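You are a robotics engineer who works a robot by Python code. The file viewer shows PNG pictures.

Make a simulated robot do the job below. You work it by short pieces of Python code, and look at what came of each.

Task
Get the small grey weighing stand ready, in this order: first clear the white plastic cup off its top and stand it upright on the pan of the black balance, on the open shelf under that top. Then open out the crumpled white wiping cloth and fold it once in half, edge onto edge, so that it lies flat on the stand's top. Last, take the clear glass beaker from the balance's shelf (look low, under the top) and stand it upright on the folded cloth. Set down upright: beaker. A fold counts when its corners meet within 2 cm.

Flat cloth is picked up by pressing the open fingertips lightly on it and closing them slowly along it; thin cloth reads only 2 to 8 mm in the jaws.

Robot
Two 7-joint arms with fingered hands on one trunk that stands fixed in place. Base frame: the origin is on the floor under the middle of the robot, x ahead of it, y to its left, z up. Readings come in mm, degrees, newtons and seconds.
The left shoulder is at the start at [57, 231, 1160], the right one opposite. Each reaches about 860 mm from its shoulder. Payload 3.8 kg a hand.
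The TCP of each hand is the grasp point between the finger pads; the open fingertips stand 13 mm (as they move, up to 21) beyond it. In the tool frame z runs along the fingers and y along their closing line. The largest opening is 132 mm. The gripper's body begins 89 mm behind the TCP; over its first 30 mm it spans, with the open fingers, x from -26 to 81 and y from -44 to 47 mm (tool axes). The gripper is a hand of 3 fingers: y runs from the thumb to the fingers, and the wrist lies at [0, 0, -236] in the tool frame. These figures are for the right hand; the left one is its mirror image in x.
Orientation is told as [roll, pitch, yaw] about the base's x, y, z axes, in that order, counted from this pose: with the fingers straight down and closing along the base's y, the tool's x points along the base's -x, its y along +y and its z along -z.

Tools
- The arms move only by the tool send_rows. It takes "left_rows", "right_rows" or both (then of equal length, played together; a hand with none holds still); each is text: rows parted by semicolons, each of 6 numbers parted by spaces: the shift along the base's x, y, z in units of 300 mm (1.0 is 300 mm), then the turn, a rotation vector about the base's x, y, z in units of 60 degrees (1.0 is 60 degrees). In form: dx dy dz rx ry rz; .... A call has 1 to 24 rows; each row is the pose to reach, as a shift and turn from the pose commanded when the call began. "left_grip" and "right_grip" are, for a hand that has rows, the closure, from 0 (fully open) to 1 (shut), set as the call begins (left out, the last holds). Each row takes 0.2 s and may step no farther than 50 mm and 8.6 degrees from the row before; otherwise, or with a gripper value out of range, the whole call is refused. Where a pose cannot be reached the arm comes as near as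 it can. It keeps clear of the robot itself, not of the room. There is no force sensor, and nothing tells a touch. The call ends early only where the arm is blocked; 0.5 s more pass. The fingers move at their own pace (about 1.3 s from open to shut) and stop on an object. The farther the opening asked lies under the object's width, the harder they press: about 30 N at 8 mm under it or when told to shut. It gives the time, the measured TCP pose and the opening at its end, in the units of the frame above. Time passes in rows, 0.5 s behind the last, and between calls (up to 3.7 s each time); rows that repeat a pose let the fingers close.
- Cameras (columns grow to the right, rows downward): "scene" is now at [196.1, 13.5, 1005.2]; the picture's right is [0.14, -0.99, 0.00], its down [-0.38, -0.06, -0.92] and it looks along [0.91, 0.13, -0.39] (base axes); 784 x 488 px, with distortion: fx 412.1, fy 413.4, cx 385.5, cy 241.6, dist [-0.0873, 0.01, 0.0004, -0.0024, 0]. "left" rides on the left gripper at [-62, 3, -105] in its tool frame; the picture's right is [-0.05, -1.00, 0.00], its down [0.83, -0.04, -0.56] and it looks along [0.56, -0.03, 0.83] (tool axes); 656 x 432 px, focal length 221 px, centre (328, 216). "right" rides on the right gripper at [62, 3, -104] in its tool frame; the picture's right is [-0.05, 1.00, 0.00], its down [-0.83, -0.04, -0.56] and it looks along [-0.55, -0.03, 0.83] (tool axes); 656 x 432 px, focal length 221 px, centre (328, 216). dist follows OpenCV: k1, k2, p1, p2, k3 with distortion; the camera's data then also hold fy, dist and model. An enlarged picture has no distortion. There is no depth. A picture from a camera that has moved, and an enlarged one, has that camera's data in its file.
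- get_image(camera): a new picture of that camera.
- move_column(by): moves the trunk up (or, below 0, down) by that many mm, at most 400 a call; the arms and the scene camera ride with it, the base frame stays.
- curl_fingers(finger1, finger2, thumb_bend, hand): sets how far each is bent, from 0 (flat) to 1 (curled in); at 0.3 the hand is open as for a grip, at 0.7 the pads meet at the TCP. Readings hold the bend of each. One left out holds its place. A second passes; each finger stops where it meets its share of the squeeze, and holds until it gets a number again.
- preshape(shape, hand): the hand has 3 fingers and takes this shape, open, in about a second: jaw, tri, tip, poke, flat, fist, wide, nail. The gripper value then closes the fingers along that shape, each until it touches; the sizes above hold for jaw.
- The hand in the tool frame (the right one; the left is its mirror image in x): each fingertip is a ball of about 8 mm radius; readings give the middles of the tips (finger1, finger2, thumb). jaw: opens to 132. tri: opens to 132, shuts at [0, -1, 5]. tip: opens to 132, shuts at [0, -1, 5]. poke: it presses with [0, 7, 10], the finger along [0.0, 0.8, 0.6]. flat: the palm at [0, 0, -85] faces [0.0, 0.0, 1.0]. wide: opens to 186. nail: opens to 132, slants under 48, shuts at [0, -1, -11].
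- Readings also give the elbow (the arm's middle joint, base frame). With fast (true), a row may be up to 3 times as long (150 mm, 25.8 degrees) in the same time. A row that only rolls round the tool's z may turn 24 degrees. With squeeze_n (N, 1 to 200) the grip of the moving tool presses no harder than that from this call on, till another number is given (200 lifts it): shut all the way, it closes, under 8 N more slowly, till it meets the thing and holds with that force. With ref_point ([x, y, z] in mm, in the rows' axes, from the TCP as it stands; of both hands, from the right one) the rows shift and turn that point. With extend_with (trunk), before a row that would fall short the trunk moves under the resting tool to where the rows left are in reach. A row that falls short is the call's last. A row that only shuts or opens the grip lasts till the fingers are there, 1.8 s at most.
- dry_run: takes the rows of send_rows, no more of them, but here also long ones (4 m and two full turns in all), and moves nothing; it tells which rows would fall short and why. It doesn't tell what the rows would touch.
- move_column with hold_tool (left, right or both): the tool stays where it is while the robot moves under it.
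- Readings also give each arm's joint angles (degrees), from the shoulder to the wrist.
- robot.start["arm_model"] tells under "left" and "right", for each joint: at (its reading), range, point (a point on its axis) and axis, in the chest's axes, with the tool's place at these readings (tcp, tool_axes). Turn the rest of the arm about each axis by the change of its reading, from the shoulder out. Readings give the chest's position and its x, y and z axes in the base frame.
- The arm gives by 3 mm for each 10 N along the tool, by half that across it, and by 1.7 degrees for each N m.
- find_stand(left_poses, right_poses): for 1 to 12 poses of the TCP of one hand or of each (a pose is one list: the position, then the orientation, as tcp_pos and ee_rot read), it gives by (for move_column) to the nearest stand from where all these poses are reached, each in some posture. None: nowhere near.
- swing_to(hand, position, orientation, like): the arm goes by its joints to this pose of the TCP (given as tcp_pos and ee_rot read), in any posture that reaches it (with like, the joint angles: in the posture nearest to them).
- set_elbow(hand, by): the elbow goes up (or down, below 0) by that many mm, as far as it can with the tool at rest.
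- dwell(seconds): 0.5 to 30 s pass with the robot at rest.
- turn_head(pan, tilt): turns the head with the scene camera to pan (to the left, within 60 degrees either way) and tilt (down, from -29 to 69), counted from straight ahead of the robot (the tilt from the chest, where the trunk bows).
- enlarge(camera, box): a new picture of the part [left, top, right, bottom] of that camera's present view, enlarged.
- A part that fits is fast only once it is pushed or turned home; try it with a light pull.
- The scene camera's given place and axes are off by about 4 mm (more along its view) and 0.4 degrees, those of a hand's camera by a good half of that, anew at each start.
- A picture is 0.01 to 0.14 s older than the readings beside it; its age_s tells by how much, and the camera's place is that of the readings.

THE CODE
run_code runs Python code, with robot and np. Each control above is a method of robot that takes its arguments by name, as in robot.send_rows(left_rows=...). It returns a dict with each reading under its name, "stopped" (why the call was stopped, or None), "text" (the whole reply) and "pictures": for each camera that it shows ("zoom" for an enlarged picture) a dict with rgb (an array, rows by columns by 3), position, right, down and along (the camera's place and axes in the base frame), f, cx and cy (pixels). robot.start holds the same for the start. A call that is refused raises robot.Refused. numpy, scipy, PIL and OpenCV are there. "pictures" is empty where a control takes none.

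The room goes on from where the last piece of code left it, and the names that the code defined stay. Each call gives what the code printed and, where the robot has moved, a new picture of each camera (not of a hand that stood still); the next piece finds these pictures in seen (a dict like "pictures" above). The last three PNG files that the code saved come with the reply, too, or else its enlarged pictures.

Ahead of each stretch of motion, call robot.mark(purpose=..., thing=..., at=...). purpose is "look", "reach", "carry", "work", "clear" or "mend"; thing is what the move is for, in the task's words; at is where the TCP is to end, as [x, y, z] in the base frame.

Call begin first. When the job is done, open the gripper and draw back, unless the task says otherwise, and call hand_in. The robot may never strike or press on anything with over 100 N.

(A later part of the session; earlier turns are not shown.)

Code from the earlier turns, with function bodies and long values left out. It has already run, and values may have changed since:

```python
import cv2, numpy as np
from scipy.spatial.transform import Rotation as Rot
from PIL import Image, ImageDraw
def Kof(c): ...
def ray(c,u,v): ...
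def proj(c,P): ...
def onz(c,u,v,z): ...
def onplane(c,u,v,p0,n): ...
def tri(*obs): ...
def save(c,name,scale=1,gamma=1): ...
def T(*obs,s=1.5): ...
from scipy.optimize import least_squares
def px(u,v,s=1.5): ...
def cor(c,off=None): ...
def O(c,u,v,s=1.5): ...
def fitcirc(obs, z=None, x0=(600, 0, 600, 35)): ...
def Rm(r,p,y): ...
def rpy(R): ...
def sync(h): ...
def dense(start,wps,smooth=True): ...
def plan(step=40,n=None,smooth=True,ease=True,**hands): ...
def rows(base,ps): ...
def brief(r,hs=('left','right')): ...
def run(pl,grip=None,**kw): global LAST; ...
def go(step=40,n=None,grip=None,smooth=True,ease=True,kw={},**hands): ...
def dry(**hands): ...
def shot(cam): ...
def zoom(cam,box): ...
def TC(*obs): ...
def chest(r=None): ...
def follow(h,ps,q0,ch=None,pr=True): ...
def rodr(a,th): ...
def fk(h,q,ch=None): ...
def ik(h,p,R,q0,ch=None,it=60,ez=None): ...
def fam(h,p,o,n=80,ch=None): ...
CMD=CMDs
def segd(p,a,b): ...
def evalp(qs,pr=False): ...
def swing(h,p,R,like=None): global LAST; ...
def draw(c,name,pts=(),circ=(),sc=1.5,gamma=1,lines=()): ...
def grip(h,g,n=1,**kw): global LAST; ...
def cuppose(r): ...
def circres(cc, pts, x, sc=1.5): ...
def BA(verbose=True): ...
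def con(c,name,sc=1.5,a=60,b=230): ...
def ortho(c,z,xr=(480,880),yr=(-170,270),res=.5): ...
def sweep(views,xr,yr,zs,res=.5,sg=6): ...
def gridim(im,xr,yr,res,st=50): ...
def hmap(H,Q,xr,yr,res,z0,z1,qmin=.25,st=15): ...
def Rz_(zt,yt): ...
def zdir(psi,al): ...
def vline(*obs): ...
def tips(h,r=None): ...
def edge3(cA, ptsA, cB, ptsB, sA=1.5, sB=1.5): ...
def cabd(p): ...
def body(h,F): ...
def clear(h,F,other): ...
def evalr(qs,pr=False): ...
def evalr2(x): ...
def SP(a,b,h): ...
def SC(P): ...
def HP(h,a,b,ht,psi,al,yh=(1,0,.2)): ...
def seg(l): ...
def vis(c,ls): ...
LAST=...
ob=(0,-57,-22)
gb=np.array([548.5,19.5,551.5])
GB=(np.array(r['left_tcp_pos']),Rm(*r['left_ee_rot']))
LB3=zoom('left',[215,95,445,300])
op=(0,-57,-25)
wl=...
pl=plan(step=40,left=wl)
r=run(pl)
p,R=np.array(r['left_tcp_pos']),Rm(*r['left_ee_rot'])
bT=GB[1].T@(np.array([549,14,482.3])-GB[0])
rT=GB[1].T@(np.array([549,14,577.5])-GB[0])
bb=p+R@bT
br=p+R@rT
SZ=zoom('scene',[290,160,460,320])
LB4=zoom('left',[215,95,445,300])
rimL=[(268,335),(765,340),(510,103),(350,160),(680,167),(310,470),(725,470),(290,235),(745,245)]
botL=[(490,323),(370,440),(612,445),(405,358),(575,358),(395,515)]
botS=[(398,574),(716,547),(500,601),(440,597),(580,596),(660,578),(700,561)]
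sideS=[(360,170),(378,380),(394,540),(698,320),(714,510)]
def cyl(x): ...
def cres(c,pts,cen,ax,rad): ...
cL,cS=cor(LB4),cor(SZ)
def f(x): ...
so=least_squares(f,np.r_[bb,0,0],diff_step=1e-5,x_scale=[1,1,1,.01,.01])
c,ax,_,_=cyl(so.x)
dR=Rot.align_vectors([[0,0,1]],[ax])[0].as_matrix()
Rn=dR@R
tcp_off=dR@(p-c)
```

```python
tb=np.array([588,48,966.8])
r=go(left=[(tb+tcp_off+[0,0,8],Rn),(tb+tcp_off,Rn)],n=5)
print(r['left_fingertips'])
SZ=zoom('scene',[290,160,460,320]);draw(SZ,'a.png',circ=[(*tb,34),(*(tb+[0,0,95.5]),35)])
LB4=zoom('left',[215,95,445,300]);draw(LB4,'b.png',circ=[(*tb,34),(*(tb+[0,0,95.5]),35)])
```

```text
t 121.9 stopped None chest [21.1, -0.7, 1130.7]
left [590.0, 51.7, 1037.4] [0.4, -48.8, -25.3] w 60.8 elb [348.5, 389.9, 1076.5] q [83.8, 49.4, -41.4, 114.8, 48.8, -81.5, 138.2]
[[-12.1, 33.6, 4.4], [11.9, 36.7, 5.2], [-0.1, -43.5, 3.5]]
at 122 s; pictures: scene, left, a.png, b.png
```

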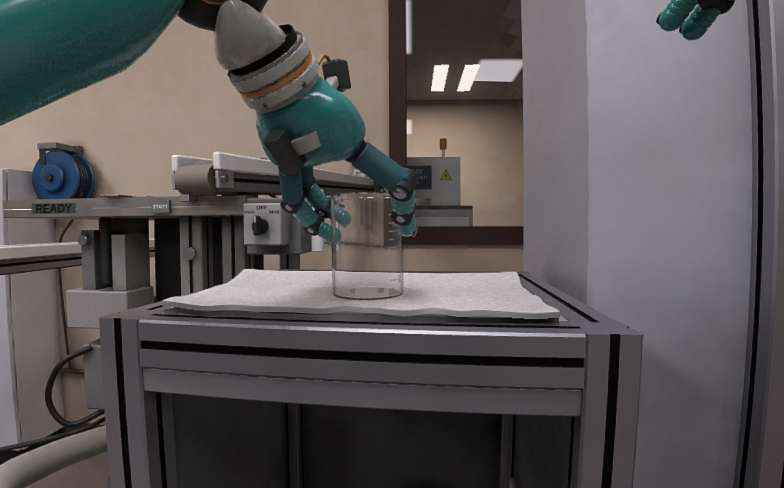

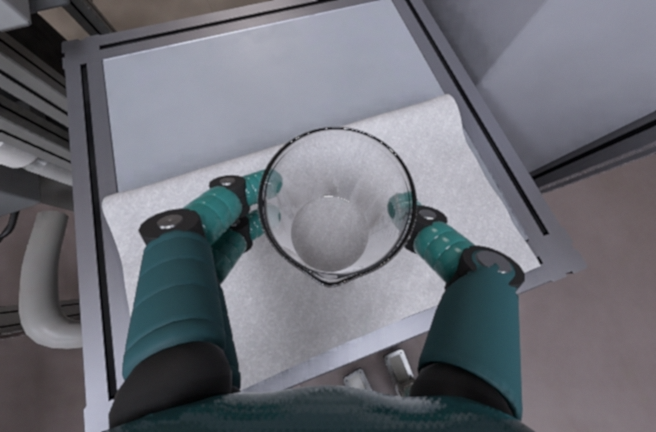

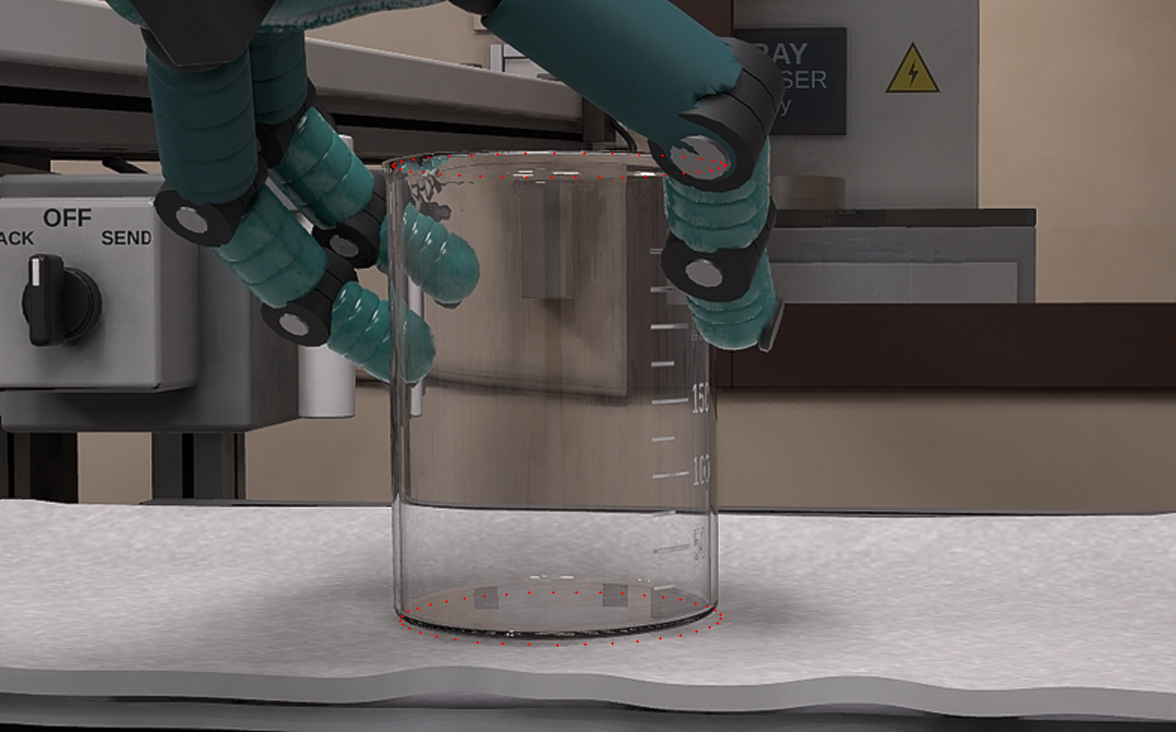

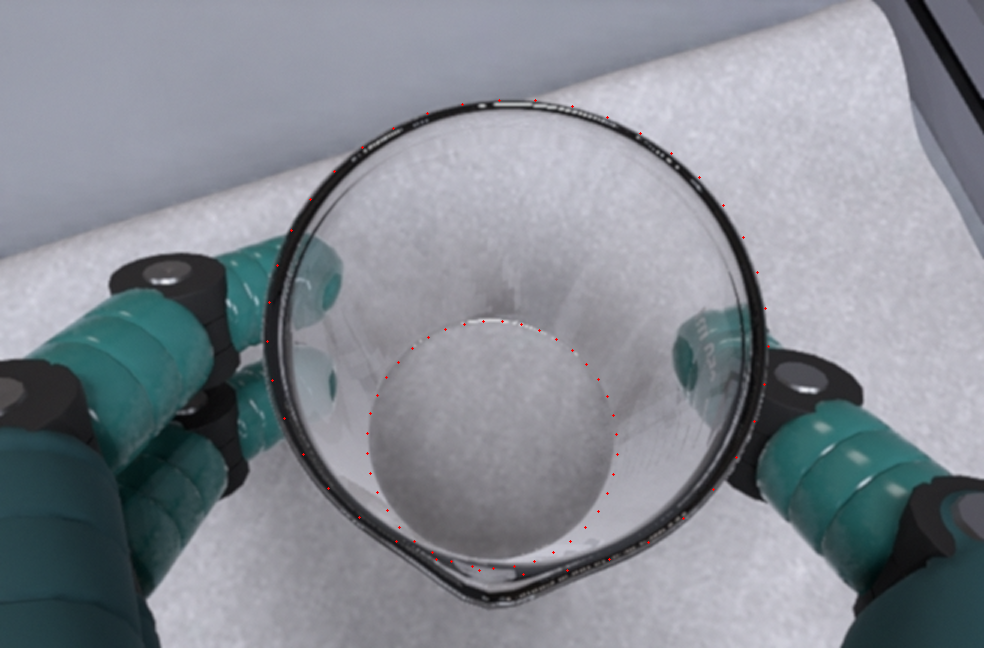

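```python
robot.mark(purpose='clear',thing='clear glass beaker',at=[455,165,1150])
r=grip('left',0.0)
p0=CMD['left'][0];zt=Rn[:,2]
wl=[(p0-zt*85,Rn),((455,165,1150),(0,-49,-40))]
pl=plan(step=32,left=wl);d=dry(left=pl['left'])
r=run(pl)
SZ=zoom('scene',[140,150,600,340]);draw(SZ,'a.png')
LZ=zoom('left',[190,40,480,300]);draw(LZ,'b.png')
RZ=zoom('right',[190,0,430,150]);draw(RZ,'c.png')
```

```text
t 123.6 stopped None chest [21.2, -0.7, 1130.6]
left [589.7, 51.2, 1034.8] [0.3, -48.7, -25.3] w 130.8 elb [347.9, 390.4, 1074.6] q [83.8, 49.4, -41.5, 114.8, 48.8, -81.5, 138.2]
[[-11.3, 74.8, 4.8], [12.4, 73.5, 4.7], [-0.2, -75.1, 3.9]]
every row is in reach
left fingertips at the last pose, as now bent (base frame): [[511.0, 214.0, 1156.0], [499.0, 224.0, 1138.0], [409.0, 106.0, 1147.0]]
t 125.6 stopped None chest [21.8, 0.5, 1132.7]
left [453.3, 166.0, 1148.7] [-0.1, -49.0, -39.9] w 131.5 elb [240.3, 510.6, 1128.1] q [71.0, 76.3, -6.2, 131.3, 90.1, -82.0, 121.0]
at 126 s; pictures: scene, left, a.png, b.png, c.png
```

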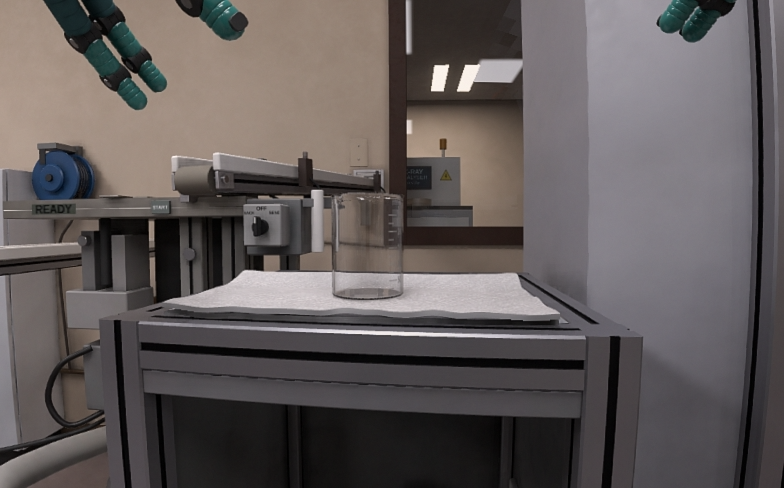

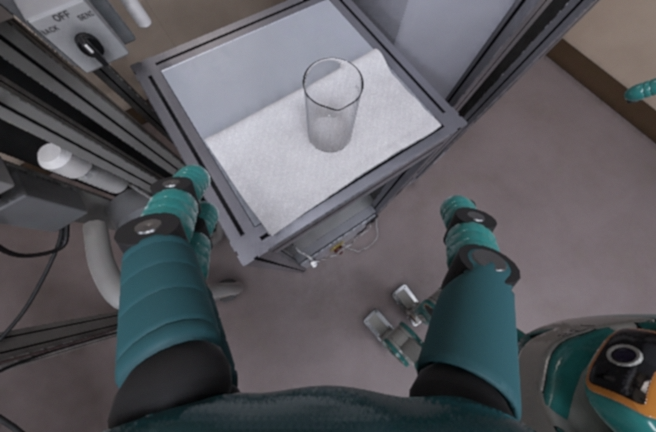

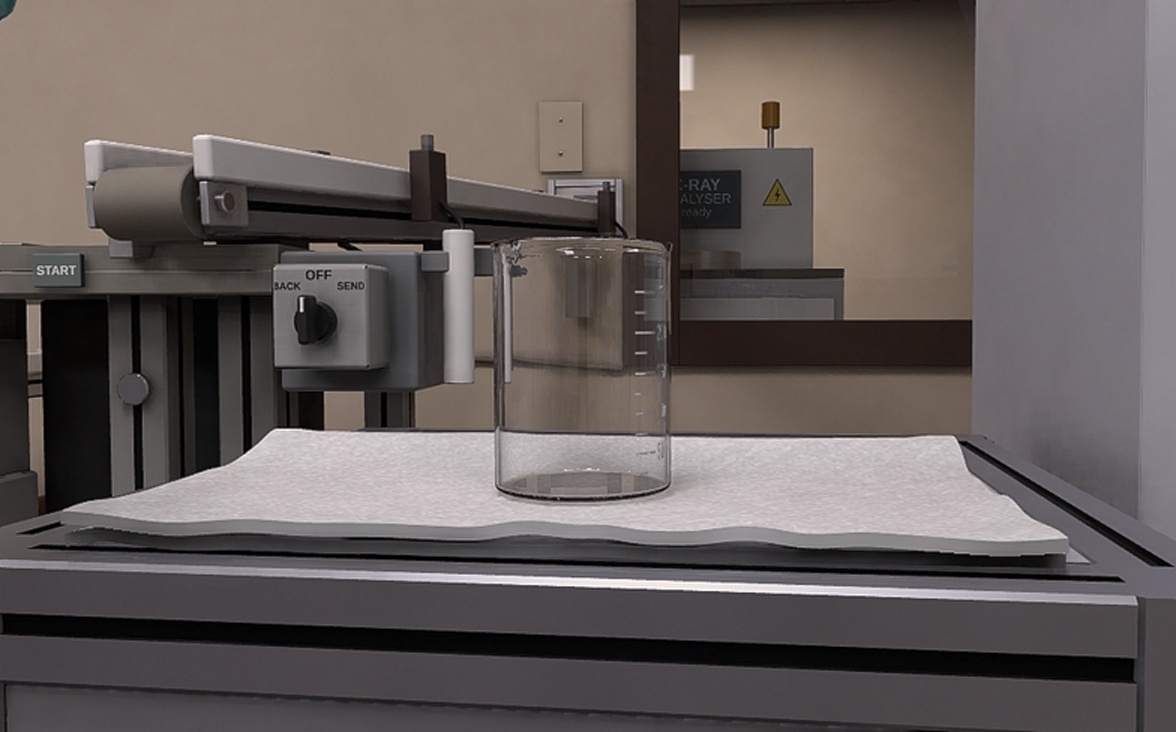

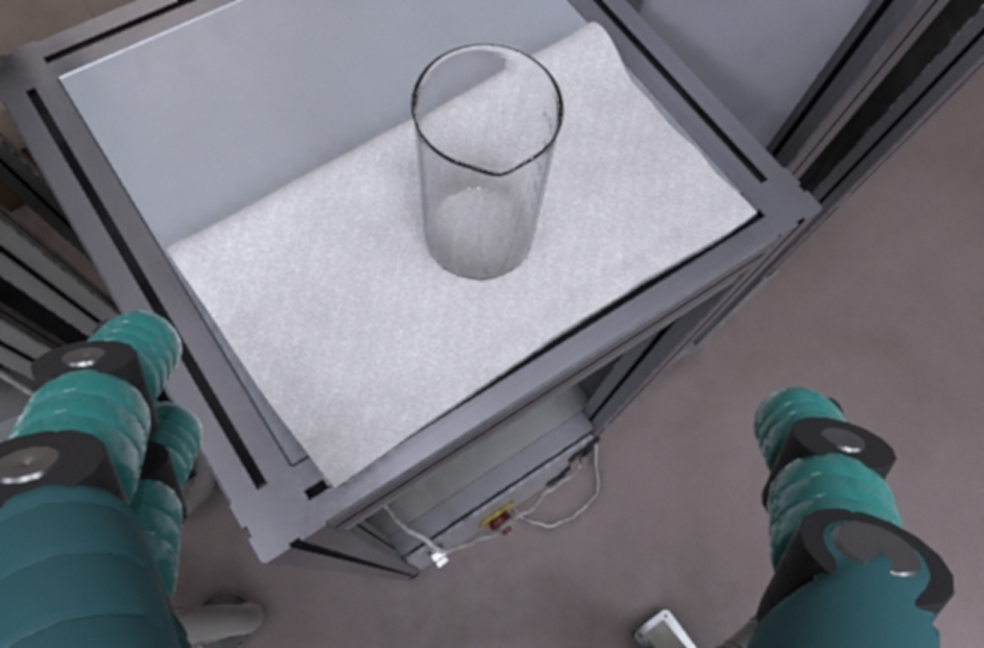

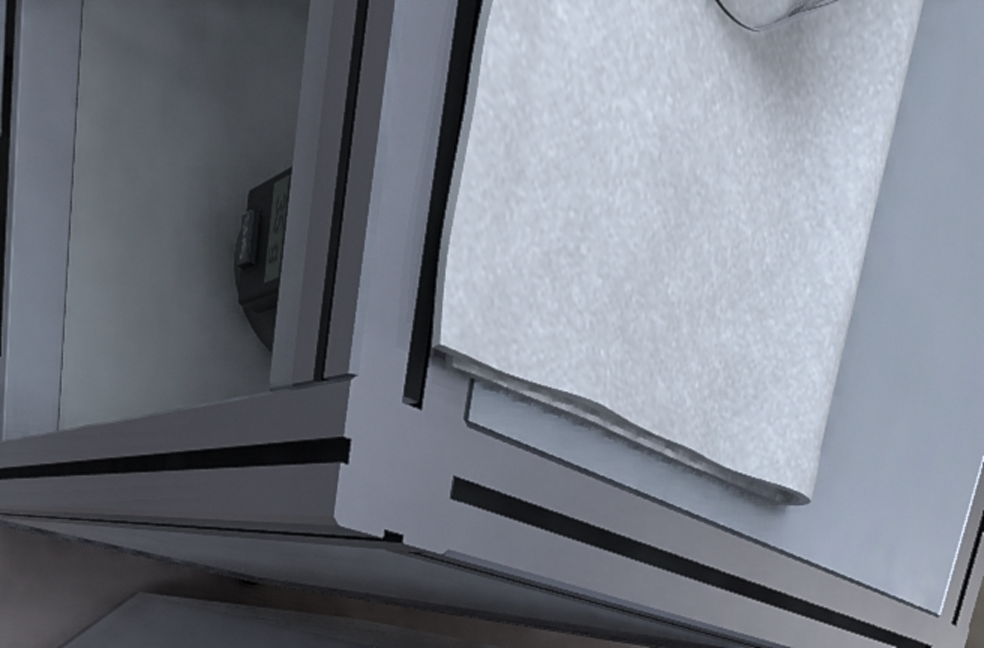

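```python
SZa=zoom('scene',[140,285,240,340]);SZb=zoom('scene',[500,290,600,345])
Rd=zoom('right',[235,35,285,85]);Rc=zoom('right',[280,70,330,105]);Lc=zoom('left',[245,215,295,250])
up=lambda c,w:cv2.resize(c['rgb'],(w,int(w*c['rgb'].shape[0]/c['rgb'].shape[1])),interpolation=cv2.INTER_CUBIC)
Image.fromarray(np.hstack([SZa['rgb'],SZb['rgb']])).save('a.png')
Image.fromarray(np.hstack([Lc['rgb'],Rc['rgb']])).save('b.png')
Image.fromarray((255*(np.rot90(Rd['rgb'])/255.)**.5).astype(np.uint8)).save('c.png')
```

```text
at 126 s; pictures: a.png, b.png, c.png
```

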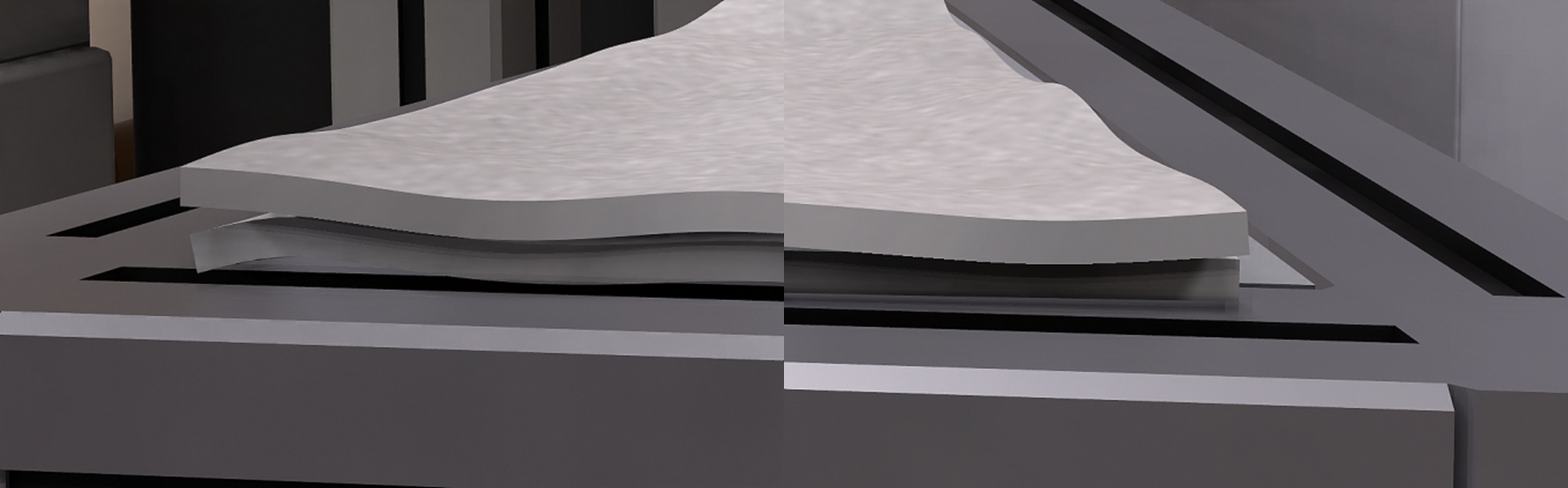

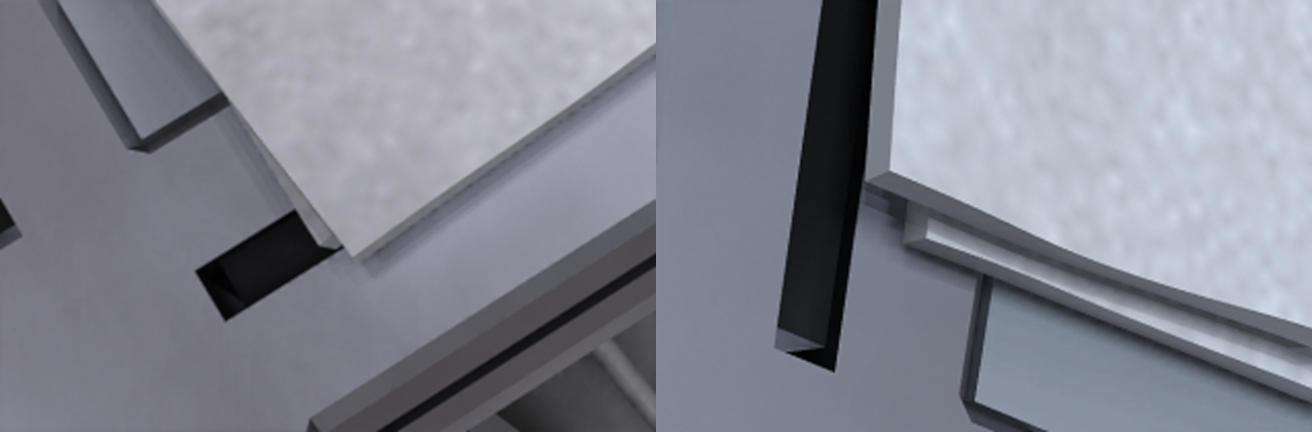

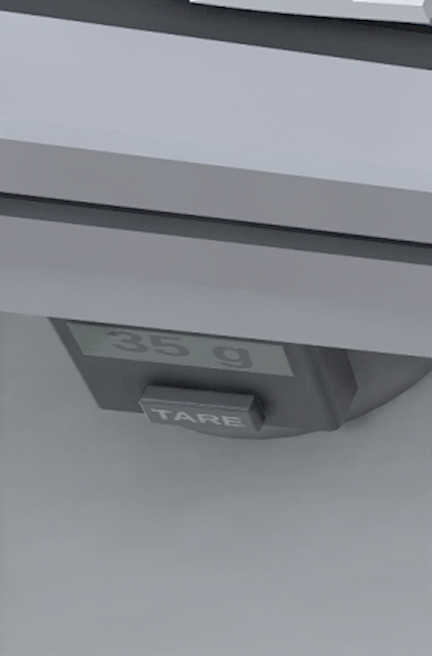

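Request:
hand_in()

```text
Handed in.
```

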